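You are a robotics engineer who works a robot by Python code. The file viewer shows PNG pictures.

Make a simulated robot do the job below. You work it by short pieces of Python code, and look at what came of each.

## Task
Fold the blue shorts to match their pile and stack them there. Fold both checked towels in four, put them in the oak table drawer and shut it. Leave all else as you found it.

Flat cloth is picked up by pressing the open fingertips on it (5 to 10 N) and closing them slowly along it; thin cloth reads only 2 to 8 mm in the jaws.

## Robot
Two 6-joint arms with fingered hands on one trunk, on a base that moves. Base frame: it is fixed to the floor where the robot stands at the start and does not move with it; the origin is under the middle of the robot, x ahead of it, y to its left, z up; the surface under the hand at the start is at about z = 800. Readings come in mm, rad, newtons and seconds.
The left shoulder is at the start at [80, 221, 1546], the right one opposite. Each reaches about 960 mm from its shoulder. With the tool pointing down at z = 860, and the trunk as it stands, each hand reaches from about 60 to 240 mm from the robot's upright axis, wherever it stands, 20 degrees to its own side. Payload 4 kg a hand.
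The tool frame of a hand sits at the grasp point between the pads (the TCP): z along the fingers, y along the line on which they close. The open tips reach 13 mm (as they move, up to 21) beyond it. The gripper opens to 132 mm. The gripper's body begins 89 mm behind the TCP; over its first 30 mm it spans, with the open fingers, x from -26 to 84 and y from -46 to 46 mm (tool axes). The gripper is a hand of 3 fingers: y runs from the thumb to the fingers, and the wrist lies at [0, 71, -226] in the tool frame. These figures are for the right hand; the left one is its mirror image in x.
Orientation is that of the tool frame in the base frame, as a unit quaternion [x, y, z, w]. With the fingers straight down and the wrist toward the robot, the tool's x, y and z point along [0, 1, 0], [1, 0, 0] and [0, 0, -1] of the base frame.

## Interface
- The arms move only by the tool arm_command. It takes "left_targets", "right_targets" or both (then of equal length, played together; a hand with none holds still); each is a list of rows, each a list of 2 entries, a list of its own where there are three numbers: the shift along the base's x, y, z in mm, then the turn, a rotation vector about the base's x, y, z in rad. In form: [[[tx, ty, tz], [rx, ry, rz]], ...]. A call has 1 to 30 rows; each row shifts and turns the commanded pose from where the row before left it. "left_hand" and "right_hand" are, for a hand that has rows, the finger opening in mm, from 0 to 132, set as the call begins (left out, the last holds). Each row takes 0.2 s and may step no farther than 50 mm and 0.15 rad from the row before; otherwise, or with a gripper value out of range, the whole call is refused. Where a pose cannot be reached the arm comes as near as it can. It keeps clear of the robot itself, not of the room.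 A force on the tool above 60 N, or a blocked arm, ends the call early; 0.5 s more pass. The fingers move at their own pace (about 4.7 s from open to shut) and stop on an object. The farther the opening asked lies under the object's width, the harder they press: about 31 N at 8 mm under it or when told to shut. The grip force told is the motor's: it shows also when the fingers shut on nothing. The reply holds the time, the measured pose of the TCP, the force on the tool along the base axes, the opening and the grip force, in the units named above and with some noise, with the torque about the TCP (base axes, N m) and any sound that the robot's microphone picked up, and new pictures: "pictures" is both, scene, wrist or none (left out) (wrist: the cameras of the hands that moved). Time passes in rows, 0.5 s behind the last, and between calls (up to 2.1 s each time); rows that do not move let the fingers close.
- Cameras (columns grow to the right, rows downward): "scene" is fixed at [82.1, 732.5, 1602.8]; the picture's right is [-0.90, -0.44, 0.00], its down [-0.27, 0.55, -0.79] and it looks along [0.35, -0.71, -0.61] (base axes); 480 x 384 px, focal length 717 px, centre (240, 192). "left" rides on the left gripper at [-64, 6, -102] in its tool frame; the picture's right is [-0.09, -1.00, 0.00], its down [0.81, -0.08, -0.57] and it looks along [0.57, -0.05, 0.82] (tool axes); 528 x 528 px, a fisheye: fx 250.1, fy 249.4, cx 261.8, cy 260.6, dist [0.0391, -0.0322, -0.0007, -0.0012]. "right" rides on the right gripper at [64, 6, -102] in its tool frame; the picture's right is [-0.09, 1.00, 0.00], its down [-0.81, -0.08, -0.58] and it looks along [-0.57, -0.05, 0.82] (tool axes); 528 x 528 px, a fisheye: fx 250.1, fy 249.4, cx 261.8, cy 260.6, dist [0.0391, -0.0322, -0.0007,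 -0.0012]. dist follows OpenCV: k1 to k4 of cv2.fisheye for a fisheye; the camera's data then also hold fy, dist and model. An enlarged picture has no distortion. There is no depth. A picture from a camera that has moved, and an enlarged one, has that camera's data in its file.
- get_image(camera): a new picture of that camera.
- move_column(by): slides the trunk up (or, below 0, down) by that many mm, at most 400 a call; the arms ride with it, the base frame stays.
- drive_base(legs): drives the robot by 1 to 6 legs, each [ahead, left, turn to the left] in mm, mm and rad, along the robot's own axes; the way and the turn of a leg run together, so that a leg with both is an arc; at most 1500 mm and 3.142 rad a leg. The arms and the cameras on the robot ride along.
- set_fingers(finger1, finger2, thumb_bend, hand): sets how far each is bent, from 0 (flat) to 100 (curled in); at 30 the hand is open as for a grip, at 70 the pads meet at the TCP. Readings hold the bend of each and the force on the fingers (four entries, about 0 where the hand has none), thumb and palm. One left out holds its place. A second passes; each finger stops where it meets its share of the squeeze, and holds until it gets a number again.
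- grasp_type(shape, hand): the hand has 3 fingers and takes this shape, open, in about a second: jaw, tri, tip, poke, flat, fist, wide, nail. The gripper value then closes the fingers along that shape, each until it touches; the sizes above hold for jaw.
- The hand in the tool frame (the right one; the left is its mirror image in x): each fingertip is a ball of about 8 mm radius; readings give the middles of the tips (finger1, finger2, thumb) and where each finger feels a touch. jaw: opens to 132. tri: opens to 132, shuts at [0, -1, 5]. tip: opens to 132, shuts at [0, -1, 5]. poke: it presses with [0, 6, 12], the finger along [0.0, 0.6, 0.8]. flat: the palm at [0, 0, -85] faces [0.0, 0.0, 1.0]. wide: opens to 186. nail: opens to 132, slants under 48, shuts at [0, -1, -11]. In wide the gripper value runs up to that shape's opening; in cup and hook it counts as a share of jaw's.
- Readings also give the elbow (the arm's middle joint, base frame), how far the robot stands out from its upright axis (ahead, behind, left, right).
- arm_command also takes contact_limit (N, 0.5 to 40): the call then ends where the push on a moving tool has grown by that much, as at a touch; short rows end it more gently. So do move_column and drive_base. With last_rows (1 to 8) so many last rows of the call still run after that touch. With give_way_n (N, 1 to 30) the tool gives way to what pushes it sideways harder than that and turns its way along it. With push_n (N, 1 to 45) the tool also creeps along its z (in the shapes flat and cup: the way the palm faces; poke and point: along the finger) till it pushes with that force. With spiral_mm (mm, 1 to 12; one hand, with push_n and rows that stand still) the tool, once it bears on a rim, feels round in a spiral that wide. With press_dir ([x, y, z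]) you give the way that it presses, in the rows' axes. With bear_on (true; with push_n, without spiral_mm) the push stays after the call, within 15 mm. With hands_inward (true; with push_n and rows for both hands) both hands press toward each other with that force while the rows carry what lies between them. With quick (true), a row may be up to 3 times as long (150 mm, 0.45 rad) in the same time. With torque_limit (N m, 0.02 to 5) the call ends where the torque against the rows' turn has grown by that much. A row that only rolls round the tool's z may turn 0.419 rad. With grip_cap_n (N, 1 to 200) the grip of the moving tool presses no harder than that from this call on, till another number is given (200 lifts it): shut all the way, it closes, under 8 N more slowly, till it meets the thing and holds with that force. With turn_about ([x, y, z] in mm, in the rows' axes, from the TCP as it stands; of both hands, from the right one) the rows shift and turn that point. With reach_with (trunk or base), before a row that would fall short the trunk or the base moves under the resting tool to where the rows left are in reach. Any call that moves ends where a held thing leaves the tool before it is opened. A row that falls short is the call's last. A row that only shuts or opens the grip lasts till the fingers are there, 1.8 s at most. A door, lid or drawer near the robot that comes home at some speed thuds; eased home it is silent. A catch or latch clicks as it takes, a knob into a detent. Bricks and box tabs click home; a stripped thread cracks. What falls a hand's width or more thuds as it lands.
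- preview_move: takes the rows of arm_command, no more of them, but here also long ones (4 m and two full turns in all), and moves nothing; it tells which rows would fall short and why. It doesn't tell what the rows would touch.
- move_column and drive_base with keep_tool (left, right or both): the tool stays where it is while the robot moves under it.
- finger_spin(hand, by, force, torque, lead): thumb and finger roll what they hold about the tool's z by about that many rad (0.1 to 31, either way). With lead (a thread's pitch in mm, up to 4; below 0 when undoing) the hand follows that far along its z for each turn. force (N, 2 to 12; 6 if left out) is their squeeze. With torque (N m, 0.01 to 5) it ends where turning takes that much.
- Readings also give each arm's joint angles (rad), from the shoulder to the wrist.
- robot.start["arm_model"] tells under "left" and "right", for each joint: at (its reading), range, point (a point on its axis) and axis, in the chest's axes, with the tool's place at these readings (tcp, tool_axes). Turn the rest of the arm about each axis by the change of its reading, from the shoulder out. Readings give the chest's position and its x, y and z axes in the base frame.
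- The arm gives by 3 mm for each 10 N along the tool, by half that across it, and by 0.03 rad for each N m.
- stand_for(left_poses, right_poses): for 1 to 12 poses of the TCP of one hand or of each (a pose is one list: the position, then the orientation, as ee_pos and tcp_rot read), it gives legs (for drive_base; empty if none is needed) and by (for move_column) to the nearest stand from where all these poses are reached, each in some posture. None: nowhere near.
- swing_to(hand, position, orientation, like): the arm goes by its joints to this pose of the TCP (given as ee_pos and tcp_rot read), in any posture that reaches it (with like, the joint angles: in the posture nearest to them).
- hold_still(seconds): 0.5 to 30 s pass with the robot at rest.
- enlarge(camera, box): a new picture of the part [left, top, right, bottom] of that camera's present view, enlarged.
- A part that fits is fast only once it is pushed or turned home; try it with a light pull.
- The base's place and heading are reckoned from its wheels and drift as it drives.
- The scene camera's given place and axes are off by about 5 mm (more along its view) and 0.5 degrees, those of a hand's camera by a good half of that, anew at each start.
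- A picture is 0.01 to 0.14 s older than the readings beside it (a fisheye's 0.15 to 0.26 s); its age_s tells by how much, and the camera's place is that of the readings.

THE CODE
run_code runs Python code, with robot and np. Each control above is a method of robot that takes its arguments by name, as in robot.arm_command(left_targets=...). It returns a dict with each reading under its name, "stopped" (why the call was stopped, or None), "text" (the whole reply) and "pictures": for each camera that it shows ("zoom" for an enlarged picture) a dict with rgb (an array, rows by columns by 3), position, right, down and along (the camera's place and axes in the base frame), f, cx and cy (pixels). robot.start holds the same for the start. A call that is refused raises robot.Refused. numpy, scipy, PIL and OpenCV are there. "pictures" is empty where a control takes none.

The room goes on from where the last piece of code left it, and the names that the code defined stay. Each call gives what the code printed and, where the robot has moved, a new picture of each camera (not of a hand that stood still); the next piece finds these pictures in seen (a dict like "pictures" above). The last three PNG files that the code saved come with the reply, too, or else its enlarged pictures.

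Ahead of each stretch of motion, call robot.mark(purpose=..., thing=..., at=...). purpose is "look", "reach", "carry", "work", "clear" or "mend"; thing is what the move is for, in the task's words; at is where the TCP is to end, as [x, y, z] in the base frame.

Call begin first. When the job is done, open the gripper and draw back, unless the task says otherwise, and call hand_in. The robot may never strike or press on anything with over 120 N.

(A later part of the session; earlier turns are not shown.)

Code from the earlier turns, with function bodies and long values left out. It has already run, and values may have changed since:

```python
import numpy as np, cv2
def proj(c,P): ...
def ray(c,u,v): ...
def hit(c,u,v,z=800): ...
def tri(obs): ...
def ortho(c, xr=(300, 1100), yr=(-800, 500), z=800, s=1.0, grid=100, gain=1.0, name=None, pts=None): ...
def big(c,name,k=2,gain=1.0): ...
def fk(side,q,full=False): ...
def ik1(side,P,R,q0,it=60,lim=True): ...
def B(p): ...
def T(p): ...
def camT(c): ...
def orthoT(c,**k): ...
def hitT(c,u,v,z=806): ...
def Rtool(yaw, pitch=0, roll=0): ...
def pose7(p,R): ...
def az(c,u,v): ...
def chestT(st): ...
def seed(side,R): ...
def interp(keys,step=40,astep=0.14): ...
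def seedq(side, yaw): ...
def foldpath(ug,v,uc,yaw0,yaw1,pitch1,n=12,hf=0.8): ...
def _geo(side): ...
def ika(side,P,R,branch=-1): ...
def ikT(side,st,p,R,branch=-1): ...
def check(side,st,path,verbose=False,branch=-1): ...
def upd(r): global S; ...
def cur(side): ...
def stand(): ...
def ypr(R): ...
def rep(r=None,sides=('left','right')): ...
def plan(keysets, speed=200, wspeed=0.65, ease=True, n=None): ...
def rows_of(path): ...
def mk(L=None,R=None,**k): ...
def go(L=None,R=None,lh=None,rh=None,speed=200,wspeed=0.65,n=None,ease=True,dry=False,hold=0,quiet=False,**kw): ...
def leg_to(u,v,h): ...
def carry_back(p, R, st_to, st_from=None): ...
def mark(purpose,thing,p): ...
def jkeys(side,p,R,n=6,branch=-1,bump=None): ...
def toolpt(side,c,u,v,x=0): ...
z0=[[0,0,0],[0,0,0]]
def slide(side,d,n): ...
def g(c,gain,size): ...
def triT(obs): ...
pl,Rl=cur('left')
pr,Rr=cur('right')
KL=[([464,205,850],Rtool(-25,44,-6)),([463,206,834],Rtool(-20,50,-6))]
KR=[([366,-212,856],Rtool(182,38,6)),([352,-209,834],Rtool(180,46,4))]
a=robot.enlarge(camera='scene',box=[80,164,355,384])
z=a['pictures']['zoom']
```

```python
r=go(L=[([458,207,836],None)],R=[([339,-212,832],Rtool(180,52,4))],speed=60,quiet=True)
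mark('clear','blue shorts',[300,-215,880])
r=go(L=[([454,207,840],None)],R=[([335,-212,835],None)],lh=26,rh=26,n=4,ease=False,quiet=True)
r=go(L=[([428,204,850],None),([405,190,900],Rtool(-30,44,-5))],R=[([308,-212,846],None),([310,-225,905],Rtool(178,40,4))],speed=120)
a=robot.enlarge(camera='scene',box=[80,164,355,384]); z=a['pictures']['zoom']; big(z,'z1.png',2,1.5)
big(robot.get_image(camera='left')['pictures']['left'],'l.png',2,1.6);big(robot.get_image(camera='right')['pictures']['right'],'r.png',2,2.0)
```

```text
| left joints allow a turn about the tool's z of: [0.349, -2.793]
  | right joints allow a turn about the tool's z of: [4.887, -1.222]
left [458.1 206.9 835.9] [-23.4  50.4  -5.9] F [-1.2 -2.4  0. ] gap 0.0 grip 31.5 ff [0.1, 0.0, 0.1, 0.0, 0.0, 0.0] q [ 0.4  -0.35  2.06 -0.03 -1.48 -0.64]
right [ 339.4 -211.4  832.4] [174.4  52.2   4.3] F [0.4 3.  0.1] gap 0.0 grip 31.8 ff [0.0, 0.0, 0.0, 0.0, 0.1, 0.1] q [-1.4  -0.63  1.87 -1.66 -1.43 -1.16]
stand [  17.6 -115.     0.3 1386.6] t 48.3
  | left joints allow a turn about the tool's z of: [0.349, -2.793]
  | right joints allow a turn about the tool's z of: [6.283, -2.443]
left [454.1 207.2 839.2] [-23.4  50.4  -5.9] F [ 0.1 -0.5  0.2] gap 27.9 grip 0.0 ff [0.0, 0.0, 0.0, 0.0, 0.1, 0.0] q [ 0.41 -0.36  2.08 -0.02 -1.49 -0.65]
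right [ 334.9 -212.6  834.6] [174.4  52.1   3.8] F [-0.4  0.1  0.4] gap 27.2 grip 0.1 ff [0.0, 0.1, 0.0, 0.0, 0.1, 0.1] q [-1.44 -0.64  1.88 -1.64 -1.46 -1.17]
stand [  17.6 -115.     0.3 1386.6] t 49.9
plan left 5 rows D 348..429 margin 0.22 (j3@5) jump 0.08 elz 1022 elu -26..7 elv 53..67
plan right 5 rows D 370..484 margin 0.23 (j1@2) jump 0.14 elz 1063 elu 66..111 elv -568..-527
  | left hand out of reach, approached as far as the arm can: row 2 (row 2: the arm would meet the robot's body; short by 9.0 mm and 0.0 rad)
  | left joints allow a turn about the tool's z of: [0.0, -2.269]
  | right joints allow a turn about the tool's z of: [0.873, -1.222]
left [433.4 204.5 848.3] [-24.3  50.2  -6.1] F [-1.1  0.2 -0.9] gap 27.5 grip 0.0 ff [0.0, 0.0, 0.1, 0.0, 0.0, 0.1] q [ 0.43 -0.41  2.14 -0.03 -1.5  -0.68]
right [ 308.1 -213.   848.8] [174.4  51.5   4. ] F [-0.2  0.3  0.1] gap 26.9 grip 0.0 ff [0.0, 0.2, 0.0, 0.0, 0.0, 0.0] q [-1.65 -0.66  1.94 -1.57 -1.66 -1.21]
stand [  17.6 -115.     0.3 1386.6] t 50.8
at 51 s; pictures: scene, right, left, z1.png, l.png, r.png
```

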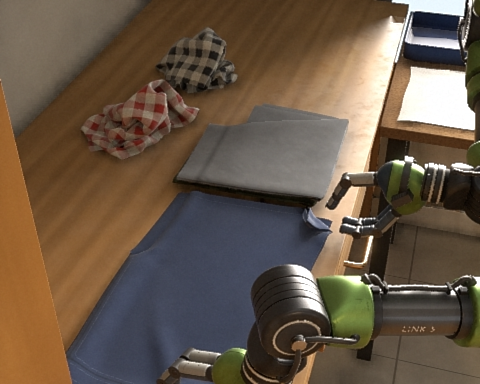

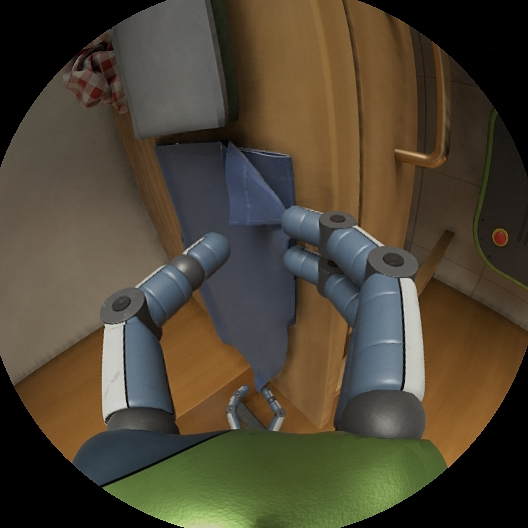

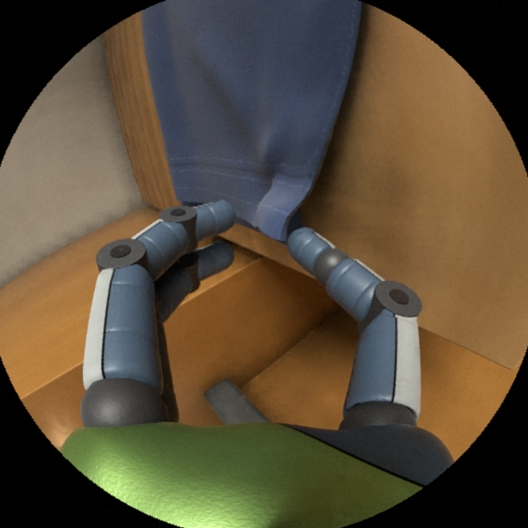

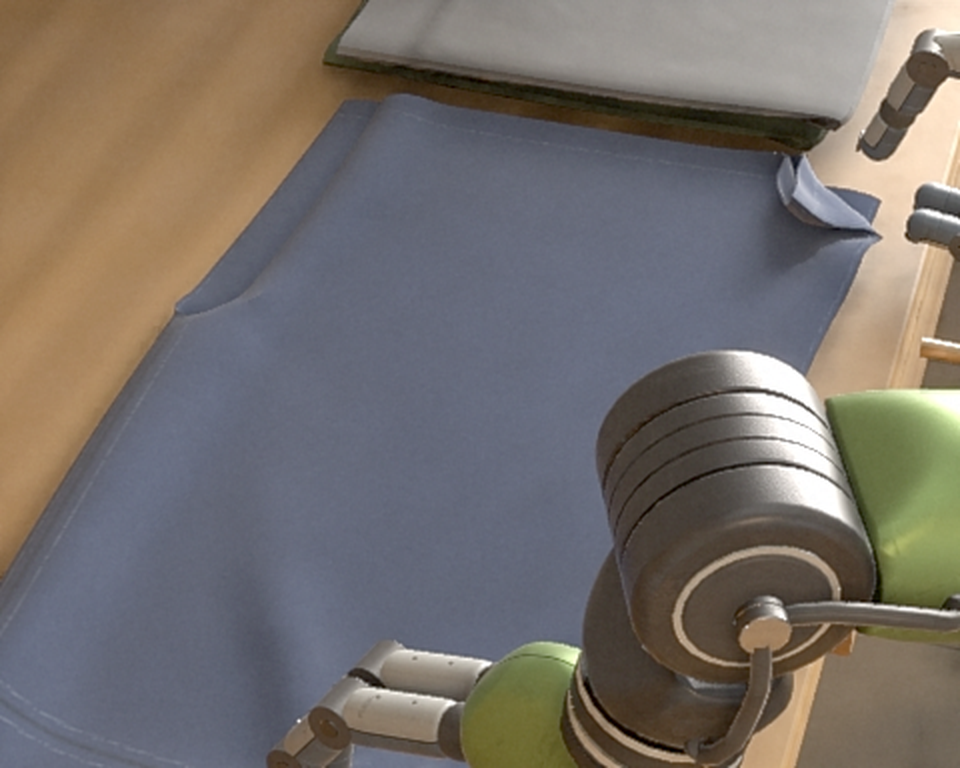

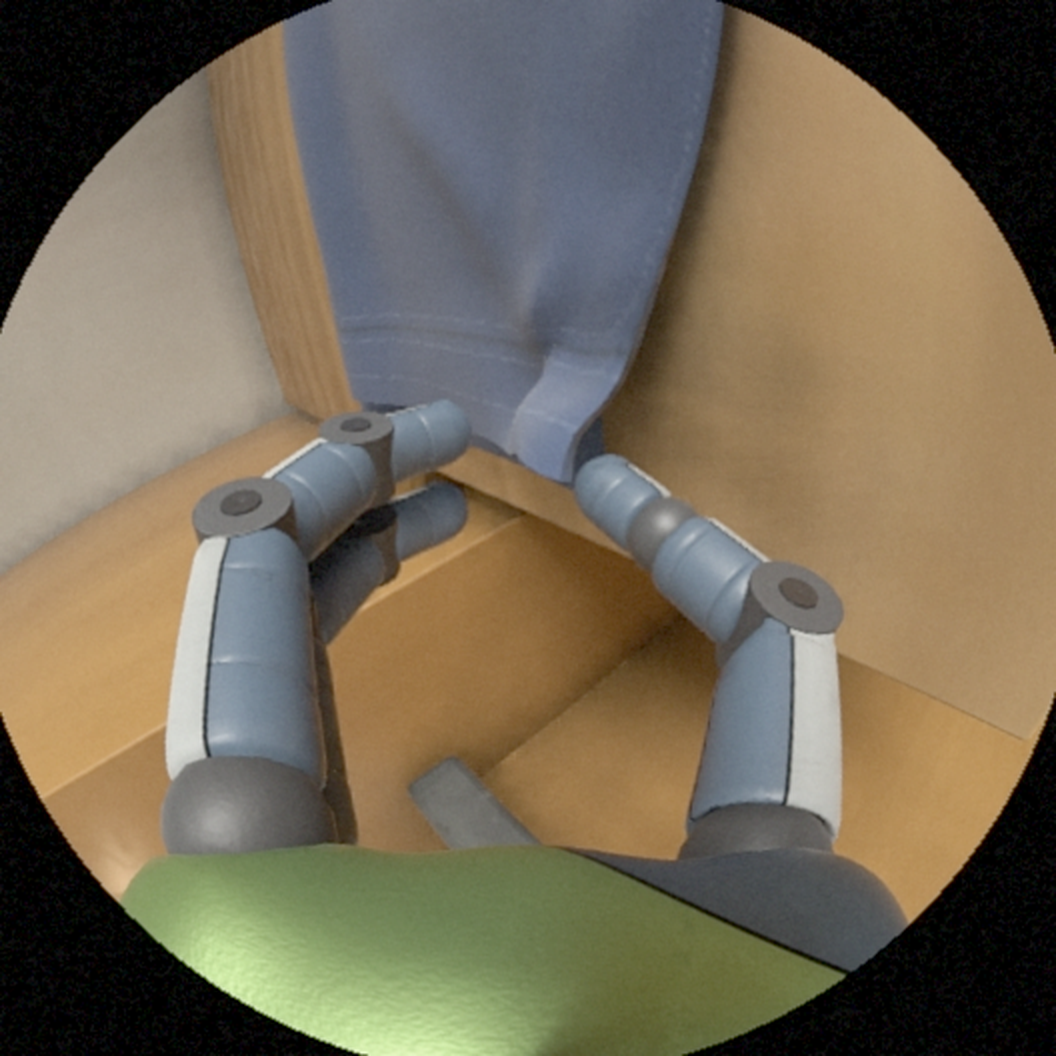

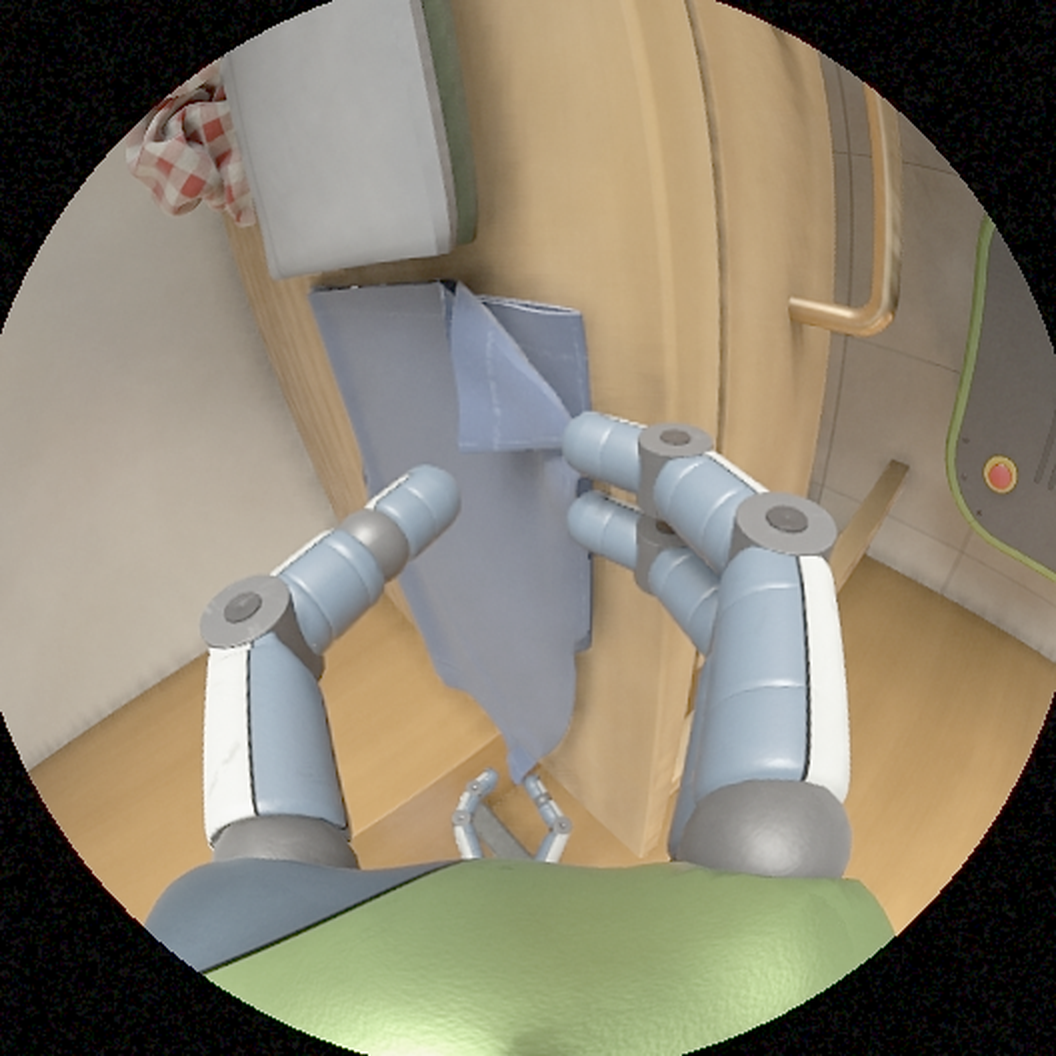

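```python
zs1=robot.enlarge(camera='scene',box=[285,190,345,250])['pictures']['zoom']; big(zs1,'z1.png',1,1.5)
zr=robot.enlarge(camera='right',box=[200,125,320,245])['pictures']['zoom']; big(zr,'z2.png',1,1.9)
zl=robot.enlarge(camera='left',box=[130,0,380,260])['pictures']['zoom']
orthoT(zl,xr=(330,700),yr=(-100,280),z=807,s=2.2,name='o1.png',gain=1.6,grid=50)
print(zs1['rgb'].shape)
```

```text
(384, 480, 3)
at 51 s; pictures: z1.png, z2.png, o1.png
```

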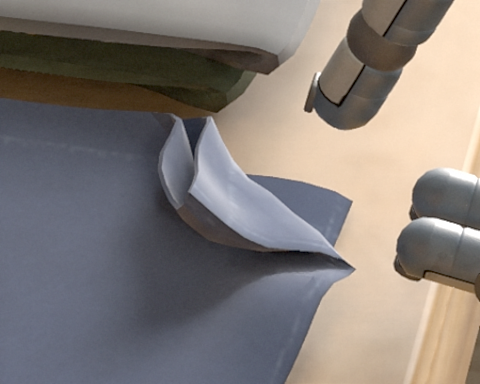

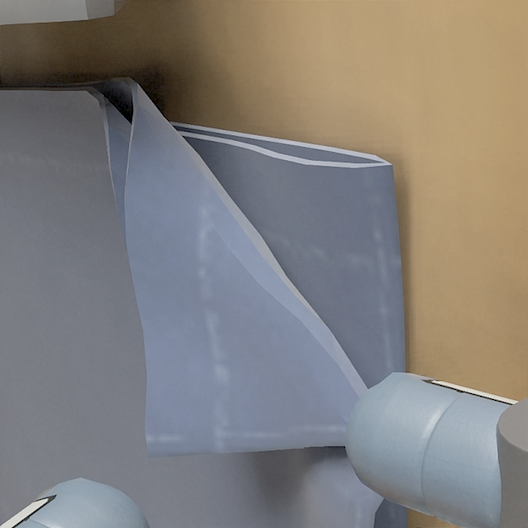

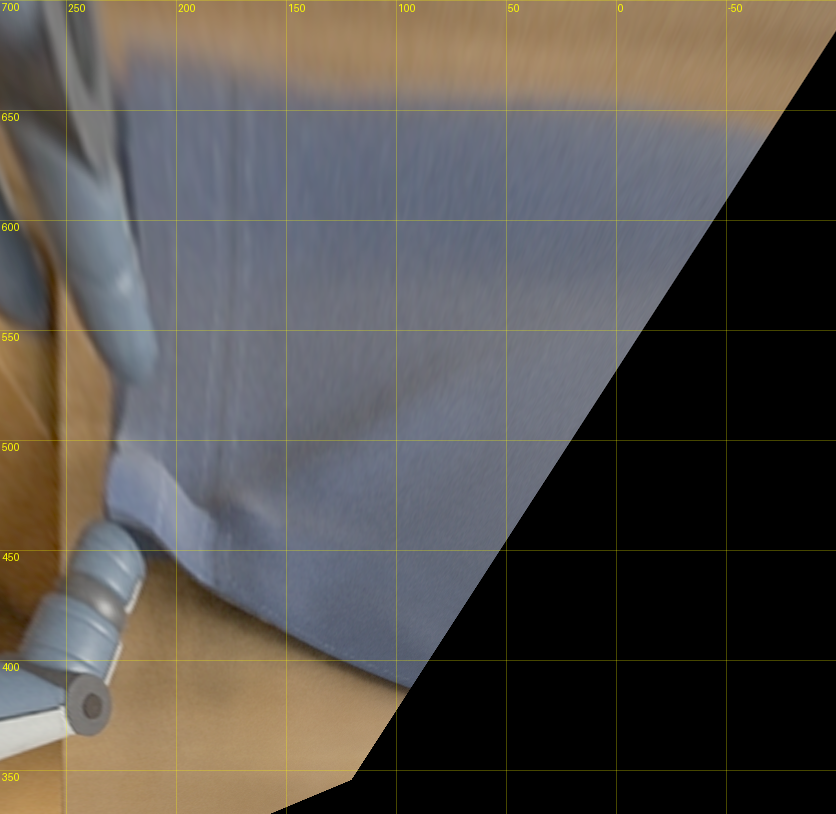

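```python
print('tip',triT([(zs1,188,198),(zr,147,456)]),'base',triT([(zs1,210,118),(zr,133,80)]),hitT(zs1,355,268,815))
KL=[([425,195,905],Rtool(-45,40,-3)),([390,180,975],Rtool(-85,22))]
KR=[([345,-200,885],Rtool(170,35)),([392,-188,868],Rtool(150,15))]
P=go(L=KL,R=KR,dry=True)
def fold2(ug=520,vg=180,vc=-45,roll1=45):
    return [(np.array([ug,vg,818.]),Rtool(-90)),(np.array([ug,vg-40,900.]),Rtool(-90,0,-8)),(np.array([ug,60,985.]),Rtool(-90,0,-5)),(np.array([ug,-45,1025.]),Rtool(-90,0,5)),(np.array([ug,-170,965.]),Rtool(-90,0,30)),(np.array([ug,-285,865.]),Rtool(-90,0,roll1))]
for st in [(17.6,-115,0,1386),(70,-115,0,1386),(17.6,-115,0,1330),(70,-160,0,1350)]:
    print(st,check('right',st,[(np.array([520,200,815.]),Rtool(-90))]+plan({'r':fold2()})['r']))
check('right',(70,-115,0,1386),fold2(),True)
```

```text
tip (array([ 360.1, -201.3,  837.3]), array([0.3, 0.3])) base (array([ 365.3, -256.3,  820.8]), array([0. , 0.1])) [ 316.58847195 -212.78649152  815.        ]
plan left 11 rows D 294..410 margin 0.05 (j3@11) jump 0.12 elz 1019 elu -9..10 elv 56..103
plan right 11 rows D 387..467 margin 0.23 (j1@0) jump 0.13 elz 1019 elu 19..112 elv -538..-398
every row is in reach
left fingertips at the last pose, as now bent (base frame): [[351.0, 219.0, 966.0], [373.0, 225.0, 975.0], [351.0, 264.0, 970.0]]
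right fingertips at the last pose, as now bent (base frame): [[396.0, -123.0, 857.0], [404.0, -101.0, 860.0], [438.0, -127.0, 869.0]]
(17.6, -115, 0, 1386) D 473..718 margin 0.09 (j5@18) jump 0.26 elz 1019 elu 184..308 elv -375..-104
(70, -115, 0, 1386) D 427..688 margin 0.04 (j5@18) jump 0.16 elz 1011 elu 187..310 elv -360..-134
(17.6, -115, 0, 1330) D 453..693 margin 0.07 (j5@18) jump 0.15 elz 966 elu 192..291 elv -374..-123
(70, -160, 0, 1350) D 422..703 margin 0.14 (j5@18) jump 0.17 elz 975 elu 185..323 elv -394..-142
[520. 180. 818.] [-0.88  0.59  0.94  0.51 -1.02  2.29] D 674 e 1.5 el [ 303. -153. 1095.] wr [ 521.  108. 1043.]
[520. 140. 900.] [-0.87  0.56  1.24  0.36 -1.37  2.45] D 628 e 1.2 el [ 299. -160. 1089.] wr [ 520.  101. 1132.]
[520.  60. 985.] [-0.75  0.45  1.68  0.44 -1.68  2.47] D 535 e 0.8 el [ 294. -202. 1065.] wr [ 520.    9. 1215.]
[ 520.  -45. 1025.] [-0.5   0.3   2.02  0.69 -1.81  2.42] D 446 e 0.4 el [ 277. -267. 1039.] wr [ 520. -135. 1243.]
[ 520. -170.  965.] [ 0.02  0.02  1.99  1.26 -1.73  1.99] D 454 e 0.1 el [ 195. -338. 1012.] wr [ 520. -344. 1125.]
[ 520. -285.  865.] [ 0.4   0.06  1.5   1.47 -1.97  1.53] D 576 e 0.6 el [ 205. -361. 1014.] wr [ 520. -494.  974.]
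at 51 s; pictures: scene
```

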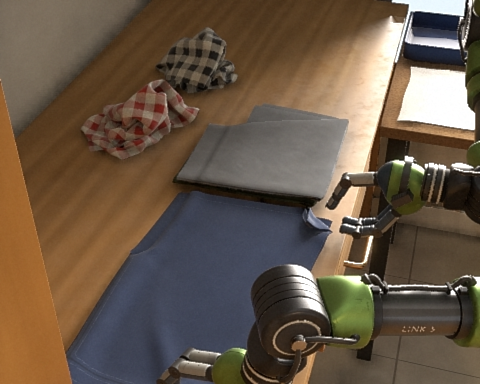

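```python
KL=[([428,198,890],Rtool(-38,43,-4)),([412,190,930],Rtool(-60,33)),([396,182,965],Rtool(-80,24)),([390,180,975],Rtool(-85,22))]
KR=[([335,-200,882],Rtool(168,38)),([376,-182,872],Rtool(148,18)),([384,-175,842],Rtool(140,8)),([378,-182,828],Rtool(138,6))]
mark('mend','blue shorts, smooth the dog-ear',[322,-245,823])
P=go(L=KL,R=KR,dry=True)
r=go(L=KL,R=KR,rh=0,speed=150)
big(robot.get_image(camera='right')['pictures']['right'],'r0.png',1,2.0)
KR=[([345,-219,825],None),([320,-247,824],None),([312,-254,845],Rtool(138,10))]
r=go(R=KR,speed=70,contact_limit=None) if False else go(R=KR,speed=70)
a=robot.enlarge(camera='scene',box=[80,164,355,384]); z=a['pictures']['zoom']; big(z,'z1.png',2,1.5)
orthoT(z,xr=(280,750),yr=(-320,260),z=806,s=1.8,name='o1.png',gain=1.5,grid=50)
```

```text
plan left 12 rows D 294..410 margin 0.05 (j3@12) jump 0.13 elz 1019 elu -9..10 elv 56..103
plan right 12 rows D 394..467 margin 0.23 (j1@0) jump 0.13 elz 1013 elu 28..112 elv -537..-373
every row is in reach
left fingertips at the last pose, as now bent (base frame): [[351.0, 219.0, 966.0], [373.0, 225.0, 975.0], [351.0, 264.0, 970.0]]
right fingertips at the last pose, as now bent (base frame): [[379.0, -115.0, 820.0], [392.0, -95.0, 822.0], [421.0, -128.0, 825.0]]
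plan left 12 rows D 294..410 margin 0.05 (j3@12) jump 0.13 elz 1019 elu -9..10 elv 56..103
plan right 12 rows D 394..467 margin 0.23 (j1@0) jump 0.13 elz 1013 elu 28..112 elv -537..-373
  | left joints allow a turn about the tool's z of: [0.524, -0.175]
  | right joints allow a turn about the tool's z of: [0.524, -1.047]
left [390.  180.4 974.5] [-85.3  21.8   0.3] F [ 0.3  0.  -1.1] gap 27.5 grip 0.0 ff [0.0, 0.0, 0.1, 0.0, 0.0, 0.0] q [ 0.02 -0.33  2.52 -0.71 -1.79 -1.67]
right [ 378.  -180.9  827.9] [137.9   6.1   0.3] F [-1.  -0.2  0.9] gap 0.0 grip 2.6 ff [0.1, 0.0, 0.0, 0.1, 0.0, 0.0] q [-0.78 -0.25  2.03 -0.77 -1.62 -1.71]
stand [  17.6 -115.     0.3 1386.6] t 53.8
plan right 9 rows D 374..444 margin 0.30 (j3@9) jump 0.04 elz 1014 elu -16..57 elv -456..-375
  | right joints allow a turn about the tool's z of: [0.698, -1.047]
right [ 312.1 -254.2  844.6] [137.6  10.1  -0. ] F [-0.2 -0.2  1. ] gap 0.0 grip 16.2 ff [0.1, 0.0, 0.1, 0.0, 0.0, 0.0] q [-0.81 -0.56  2.26 -0.83 -1.56 -1.61]
stand [  17.6 -115.     0.3 1386.6] t 56.2
at 56 s; pictures: scene, right, left, r0.png, z1.png, o1.png
```

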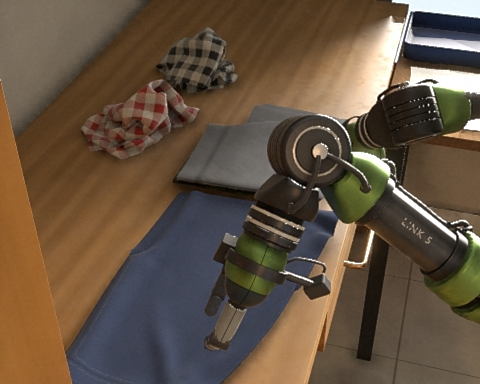

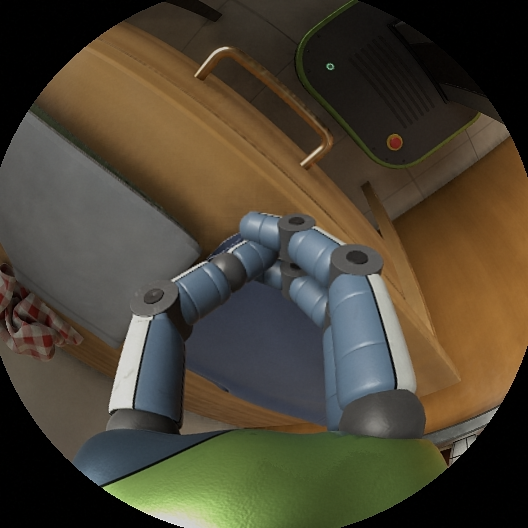

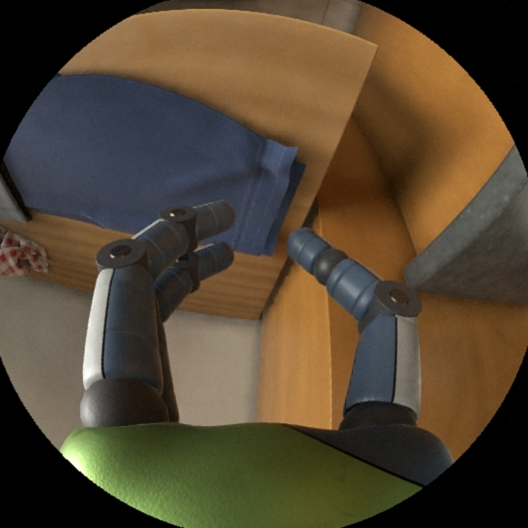

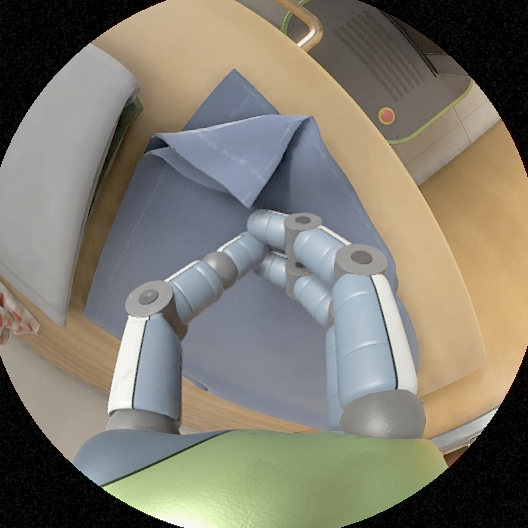

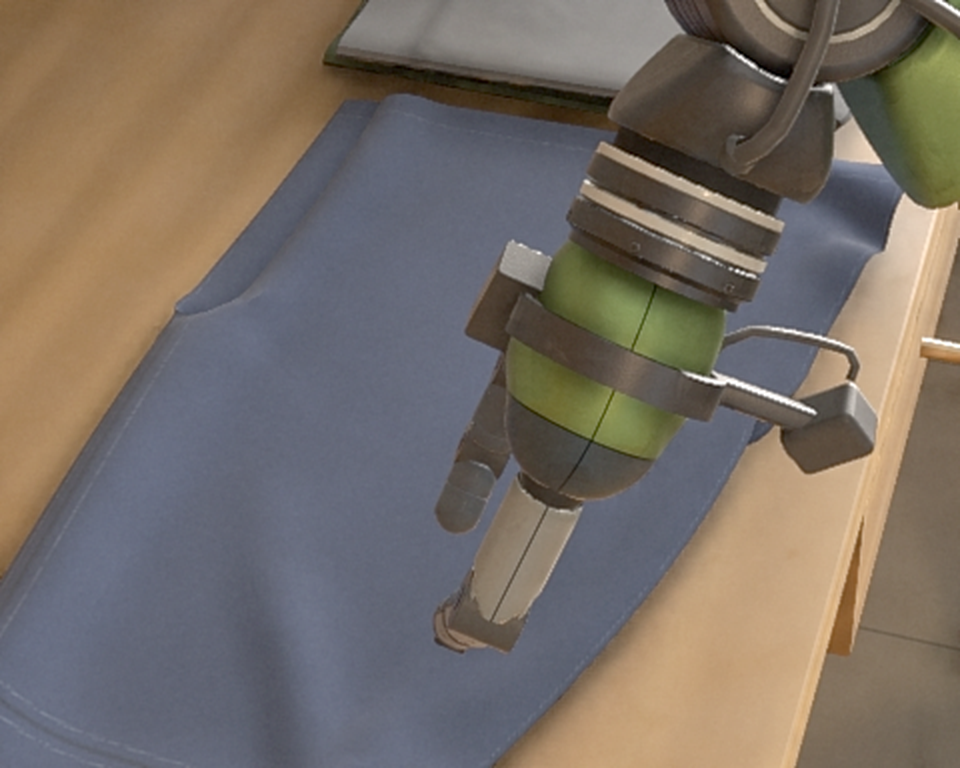

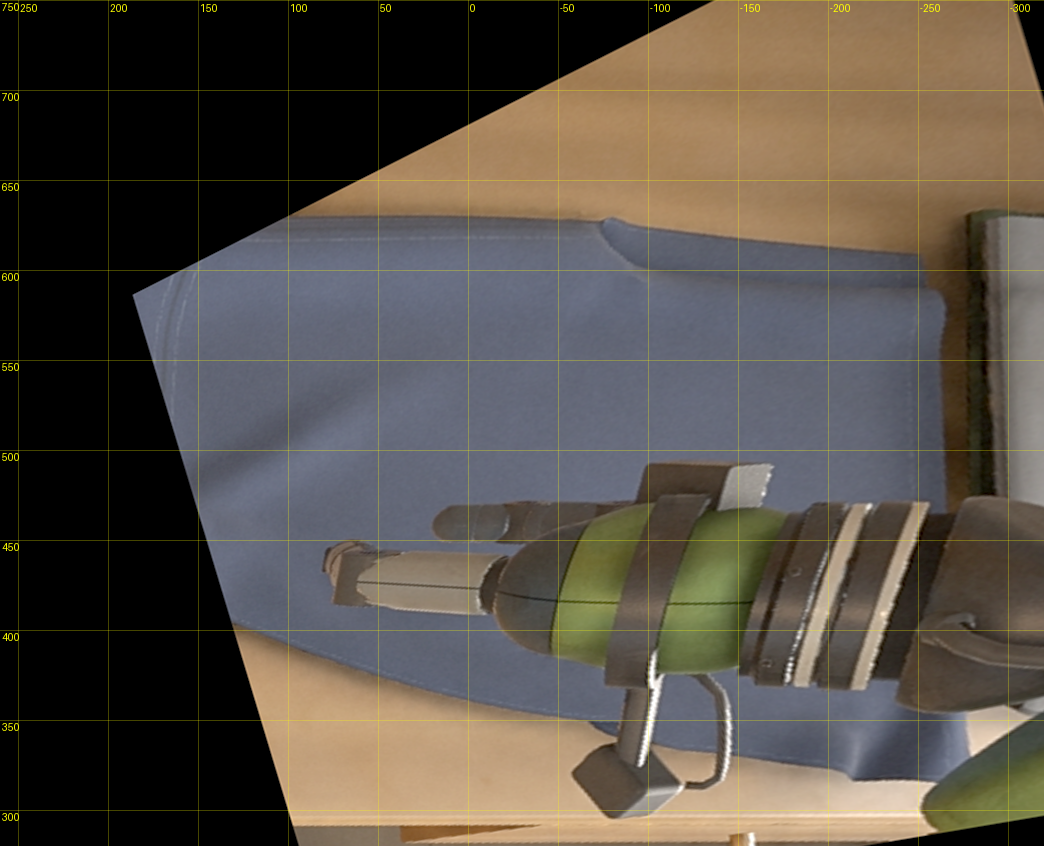

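```python
H1=robot.get_image(camera='right')['pictures']['right']
zl=robot.enlarge(camera='left',box=[150,100,350,300])['pictures']['zoom']; big(zl,'z1.png',2,1.6)
orthoT(robot.get_image(camera='left')['pictures']['left'],xr=(300,700),yr=(-300,300),z=807,s=2,name='o1.png',gain=1.6,grid=50)
tgt=(np.array([520,175,935.]),Rtool(-90,0,0))
K=jkeys('right',*tgt,n=8,bump=[0,0.25,0,0,0,0,0])
for k in K: print(np.round(k[0]),ypr(k[1]))
P=go(R=K,dry=True)
```

```text
[ 400. -117.  861.] [120.2  24.1  24.6]
[485.  -9. 918.] [106.8  45.2  45.3]
[555.  61. 981.] [87.5 65.6 59. ]
[ 606.  100. 1022.] [13.1 72.9 56.9]
[ 631.  120. 1026.] [-40.   66.4  29. ]
[624. 134. 999.] [-56.2  49.8   5.3]
[584. 151. 960.] [-71.1  26.6  -1.2]
[520. 175. 935.] [-90.   0.   0.]
plan right 37 rows D 374..651 margin 0.30 (j3@0) jump 0.12 elz 1009 elu -16..283 elv -456..-143
at 56 s; pictures: z1.png, o1.png
```

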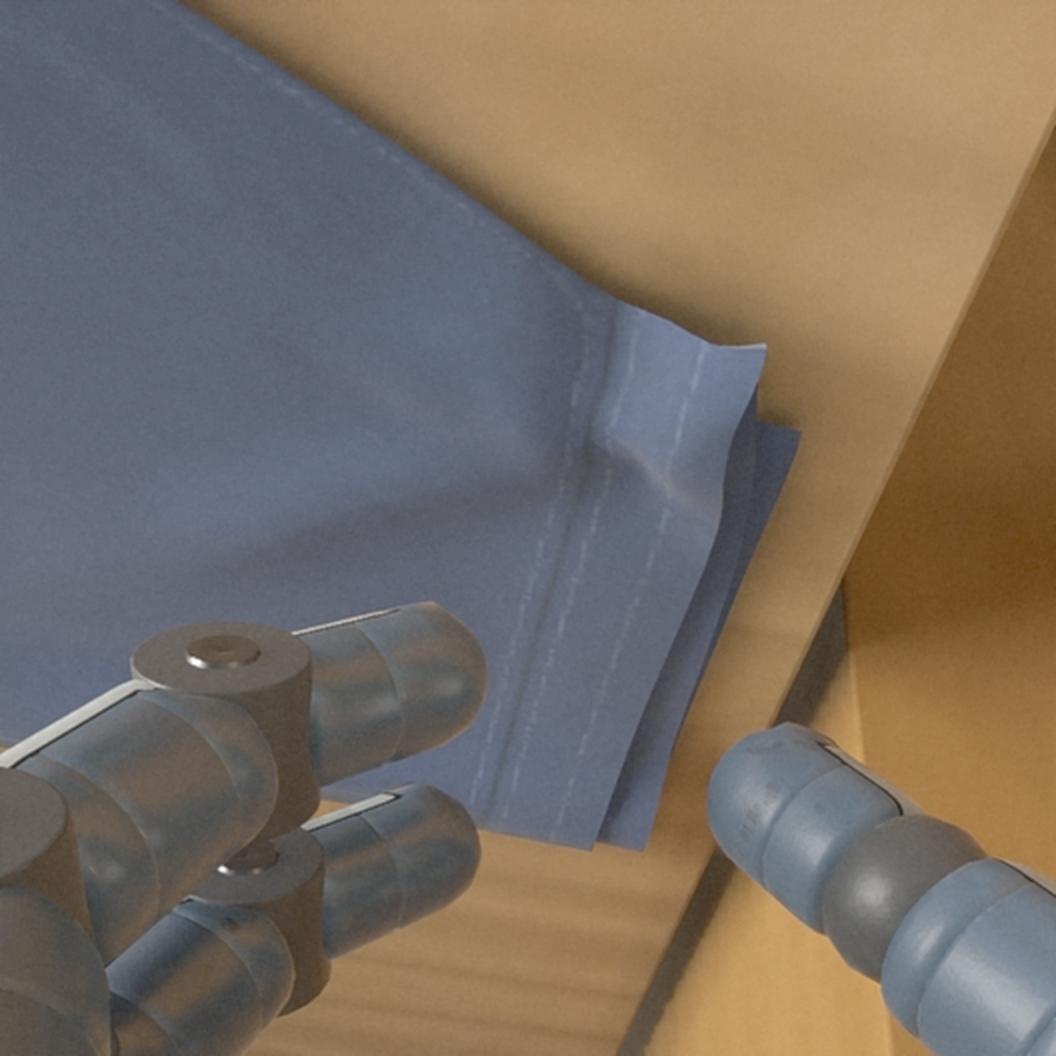

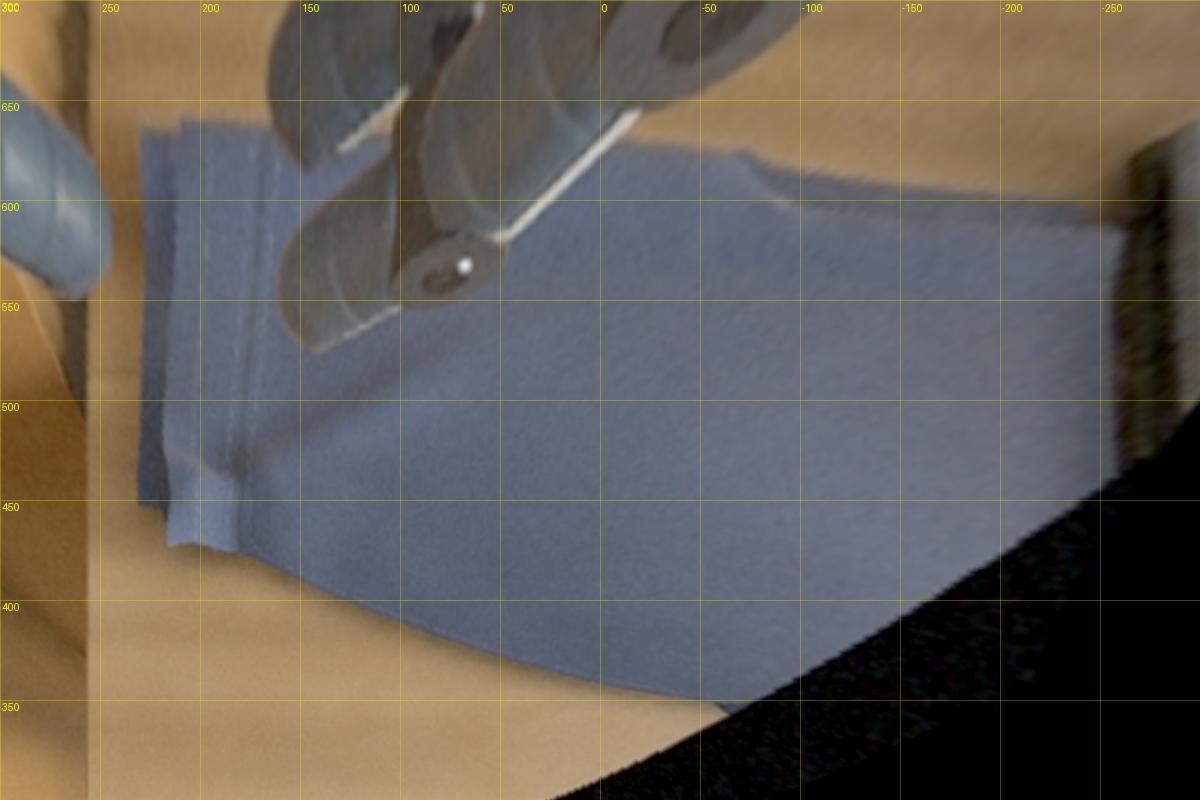

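```python
src=open('lib7.py').read()
src=src.replace("def plan(keysets,speed=200,wspeed=0.65,ease=True,n=None):","def plan(keysets,speed=200,wspeed=0.65,ease=True,n=None,lim=1):").replace(">49.5:",">49.5*lim:").replace(">0.148:",">0.148*lim:")
src=src.replace("paths=mk(L,R,speed=speed,wspeed=wspeed,n=n,ease=ease)","paths=mk(L,R,speed=speed,wspeed=wspeed,n=n,ease=ease,lim=2.5 if kw.get('quick') else 1)")
open('lib7.py','w').write(src); exec(src)
P=go(R=K,dry=True,wspeed=1.1,speed=220,quick=True)
mark('reach','blue shorts, waistband',[520,191,817])
r=go(R=K,rh=50,wspeed=1.1,speed=220,quick=True)
r=upd(robot.move_column(by=-55)); rep(r)
orthoT(robot.get_image(camera='right')['pictures']['right'],xr=(300,700),yr=(0,300),z=807,s=2,name='o1.png',gain=1.8,grid=50)
```

```text
plan right 24 rows D 374..651 margin 0.30 (j3@0) jump 0.20 elz 1009 elu -16..283 elv -456..-143
every row is in reach
right fingertips at the last pose, as now bent (base frame): [[496.0, 259.0, 932.0], [472.0, 255.0, 932.0], [484.0, 256.0, 936.0]]
plan right 24 rows D 374..651 margin 0.30 (j3@0) jump 0.20 elz 1009 elu -16..283 elv -456..-143
  | right joints allow a turn about the tool's z of: [0.524, -1.047]
right [520.  175.1 934.9] [-90.2   0.4   0.1] F [-0.2 -0.4 -0.4] gap 51.0 grip 0.1 ff [0.1, 0.1, 0.1, 0.0, 0.0, 0.0] q [-0.8   0.68  1.12  0.48 -1.28  2.37]
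stand [  17.6 -115.     0.3 1386.6] t 62.4
left [390.5 181.7 919.8] [-85.2  21.8   0.2] F [-0.8  0.  -0.2] gap 27.5 grip 0.1 ff [0.1, 0.1, 0.0, 0.0, 0.1, 0.1] q [ 0.02 -0.33  2.52 -0.71 -1.79 -1.67]
right [520.3 174.6 880.7] [-90.2   0.3  -0. ] F [-0.5 -0.6  0.2] gap 51.0 grip 0.1 ff [0.0, 0.1, 0.0, 0.0, 0.0, 0.1] q [-0.8   0.68  1.12  0.48 -1.29  2.37]
stand [  17.6 -115.     0.3 1331.5] t 63.6
at 64 s; pictures: scene, right, left, o1.png
```

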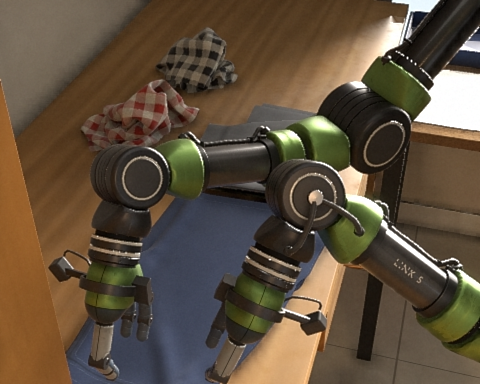

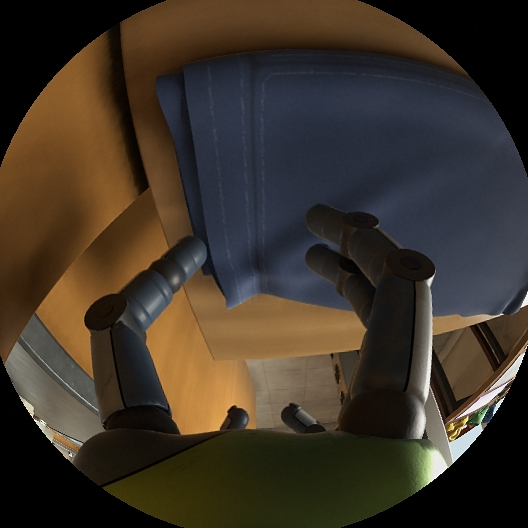

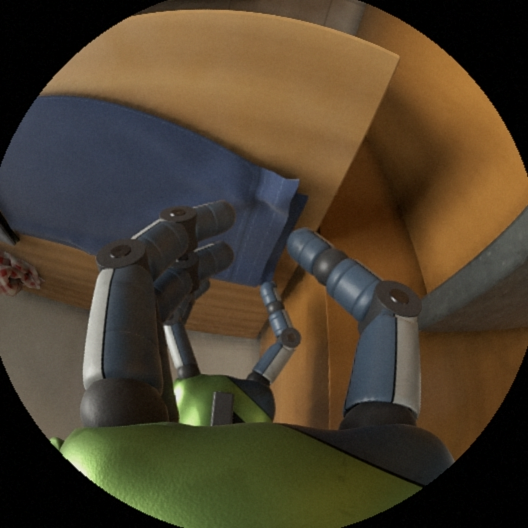

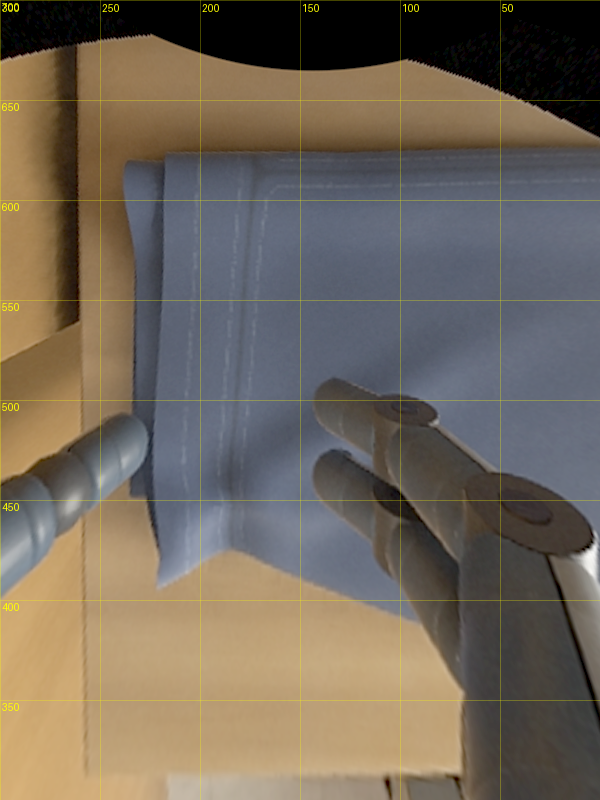

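```python
r=go(R=[([520,190,850],Rtool(-90,0,-1)),([520,195,824],Rtool(-90,0,-2))],speed=110)
r=upd(robot.arm_command(right_targets=[z0]*5,push_n=7)); rep(r,['right'])
big(robot.get_image(camera='right')['pictures']['right'],'r0.png',1,2.0)
mark('work','blue shorts, pinch waistband',[520,173,817])
r=upd(robot.arm_command(right_targets=slide('right',22,9)+[z0]*3,right_hand=0,push_n=7)); rep(r,['right'])
big(robot.enlarge(camera='right',box=[130,80,400,380])['pictures']['zoom'],'r.png',2,2.0)
big(robot.enlarge(camera='left',box=[200,150,350,330])['pictures']['zoom'],'l.png',2,1.7)
```

```text
plan right 4 rows D 649..690 margin 0.64 (j6@0) jump 0.10 elz 1065 elu 282..291 elv -143..-122
  | right joints allow a turn about the tool's z of: [0.524, -0.524]
right [519.1 194.6 822.9] [-89.7  -0.2  -2.1] F [-1.1 -0.4 -0.2] gap 51.0 grip 0.0 ff [0.0, 0.0, 0.0, 0.1, 0.0, 0.0] q [-0.83  0.76  0.82  0.48 -1.11  2.29]
stand [  17.6 -115.     0.3 1331.6] t 64.9
  | right joints allow a turn about the tool's z of: [0.524, -0.524]
right [519.5 194.9 816.4] [-89.7  -0.2  -1.9] F [-0.8 -0.1  6. ] gap 50.0 grip 0.0 ff [0.0, 0.0, 0.0, 0.0, 0.0, 0.0] q [-0.83  0.77  0.78  0.49 -1.08  2.28]
stand [  17.6 -115.     0.3 1331.7] t 66.6
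  | right joints allow a turn about the tool's z of: [0.524, -0.698]
right [520.2 173.3 817.2] [-89.7  -0.   -2. ] F [-0.6 -0.2  6. ] gap 10.2 grip 30.9 ff [0.1, 0.0, 0.0, 0.0, 0.1, 0.0] q [-0.81  0.7   0.91  0.49 -1.14  2.28]
stand [  17.6 -115.     0.3 1331.6] t 69.5
at 70 s; pictures: scene, right, r0.png, r.png, l.png
```

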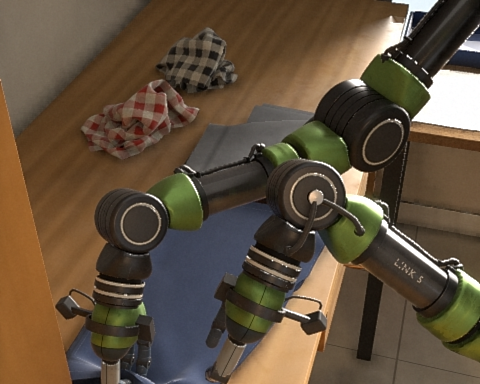

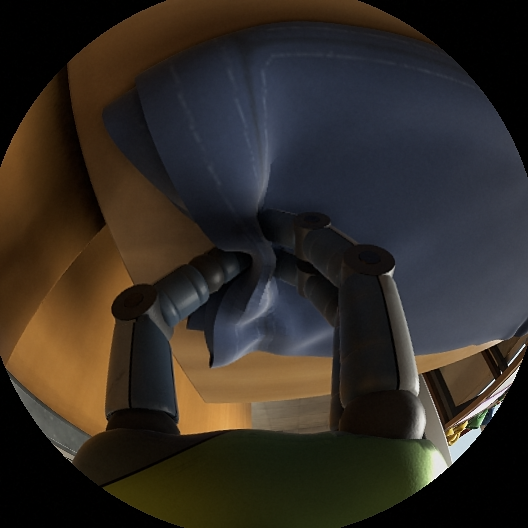

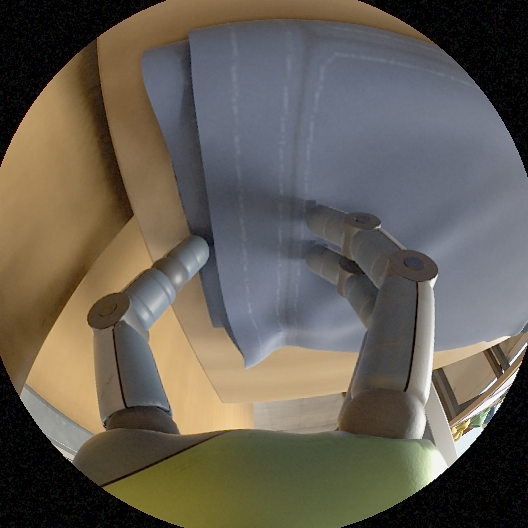

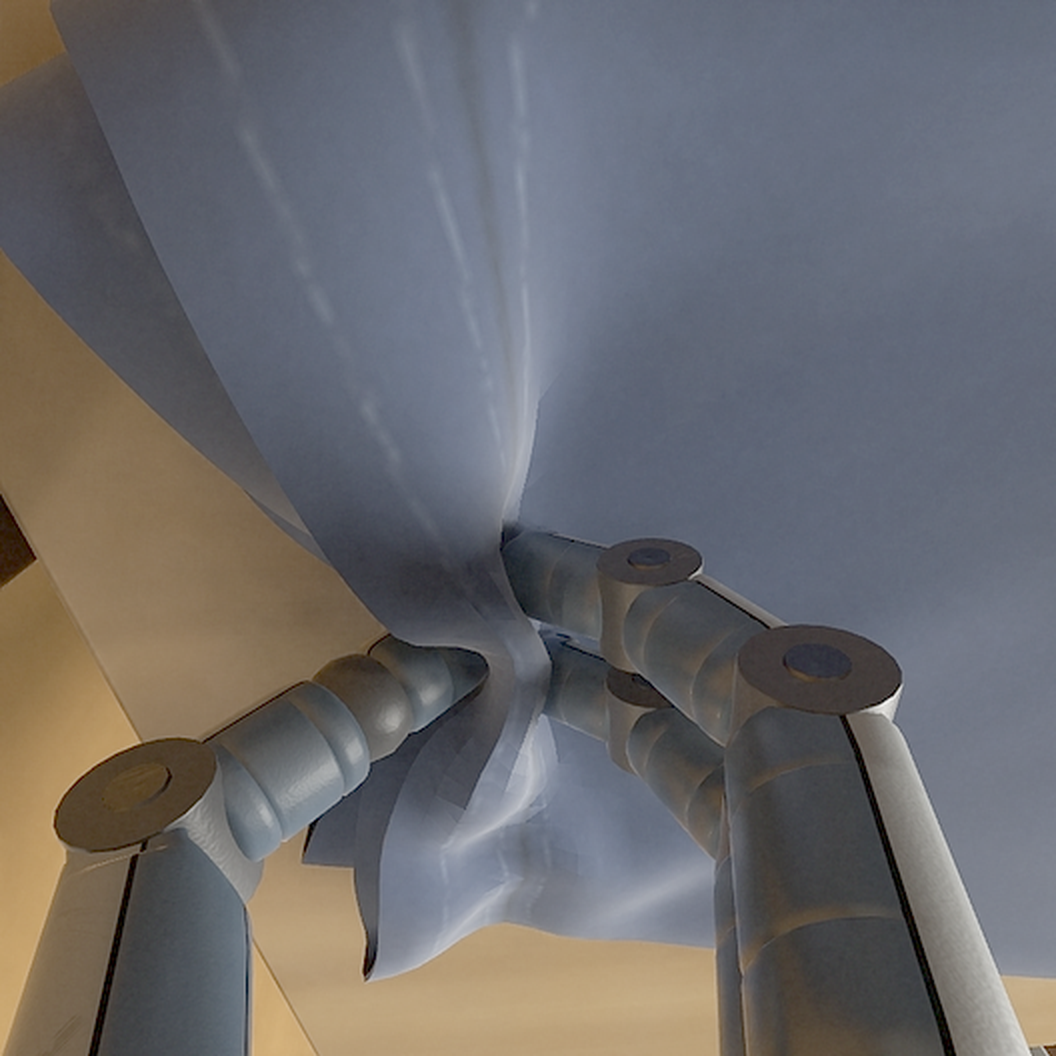

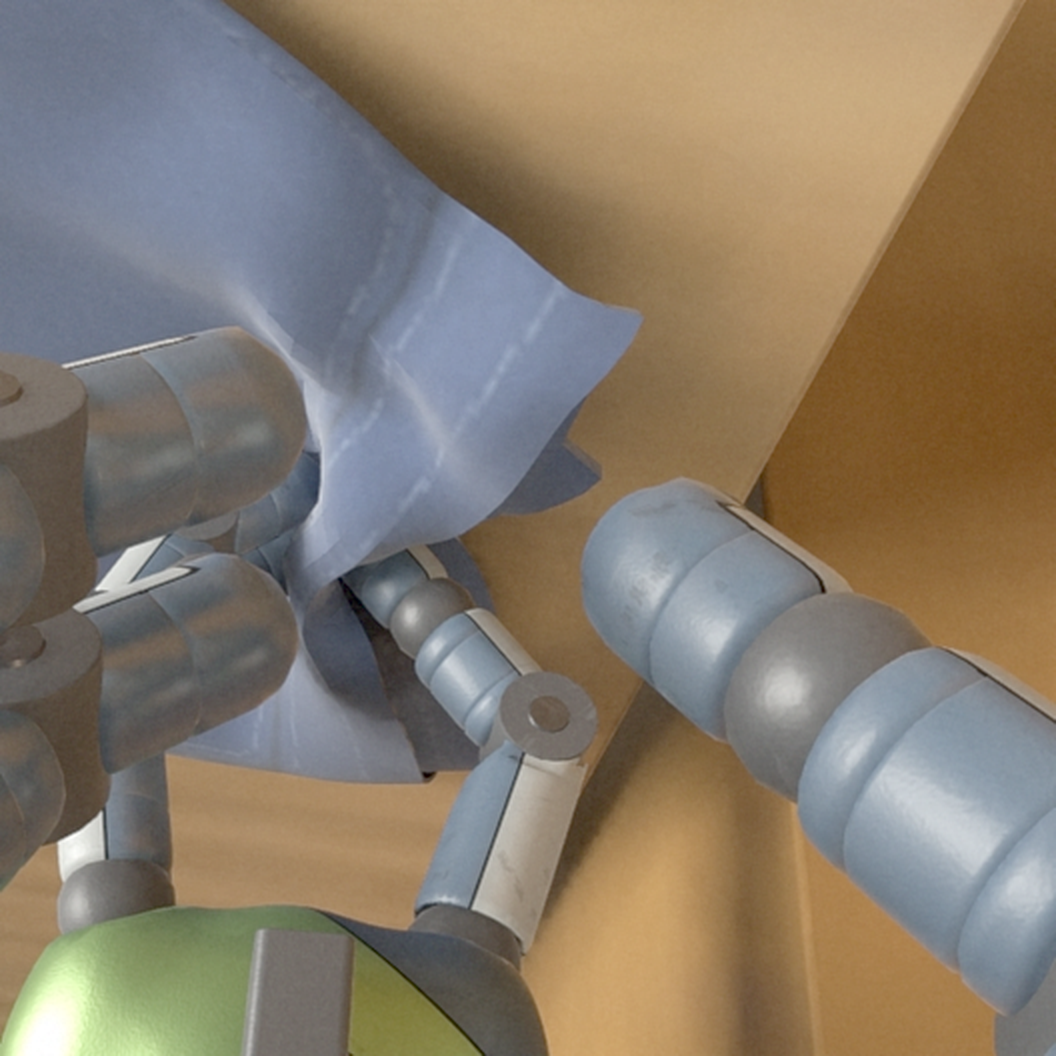

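```python
K1=[([520,150,880],Rtool(-90,0,-8)),([520,80,965],Rtool(-90,0,-3)),([520,-40,1005],Rtool(-90,0,10))]
K2=[([520,-160,967],Rtool(-90,0,32)),([520,-222,900],Rtool(-90,0,45)),([520,-243,864],Rtool(-90,0,50))]
P=go(R=K1+K2,dry=True)
mark('work','blue shorts, fold waist over the legs',[520,-243,864])
r=go(R=K1,speed=160)
big(robot.get_image(camera='scene')['pictures']['scene'],'s.png',2,1.4)
big(robot.get_image(camera='left')['pictures']['left'],'l.png',2,1.6);big(robot.get_image(camera='right')['pictures']['right'],'r.png',2,2.0)
```

```text
plan right 16 rows D 458..678 margin 0.15 (j5@16) jump 0.16 elz 966 elu 187..285 elv -363..-138
every row is in reach
right fingertips at the last pose, as now bent (base frame): [[564.0, -154.0, 851.0], [541.0, -159.0, 850.0], [551.0, -147.0, 868.0]]
plan right 11 rows D 476..678 margin 0.21 (j5@11) jump 0.14 elz 1005 elu 270..284 elv -259..-138
  | right joints allow a turn about the tool's z of: [0.698, -0.349]
right [ 518.5  -41.  1001.9] [-90.   -0.2   9.8] F [-1.2 -0.2 -0.2] gap 9.9 grip 30.9 ff [0.0, 0.1, 0.1, 0.1, 0.0, 0.0] q [-0.42  0.42  1.92  0.8  -1.8   2.4 ]
stand [  17.6 -115.     0.4 1331.6] t 72.8
at 74 s; pictures: scene, right, s.png, l.png, r.png
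```

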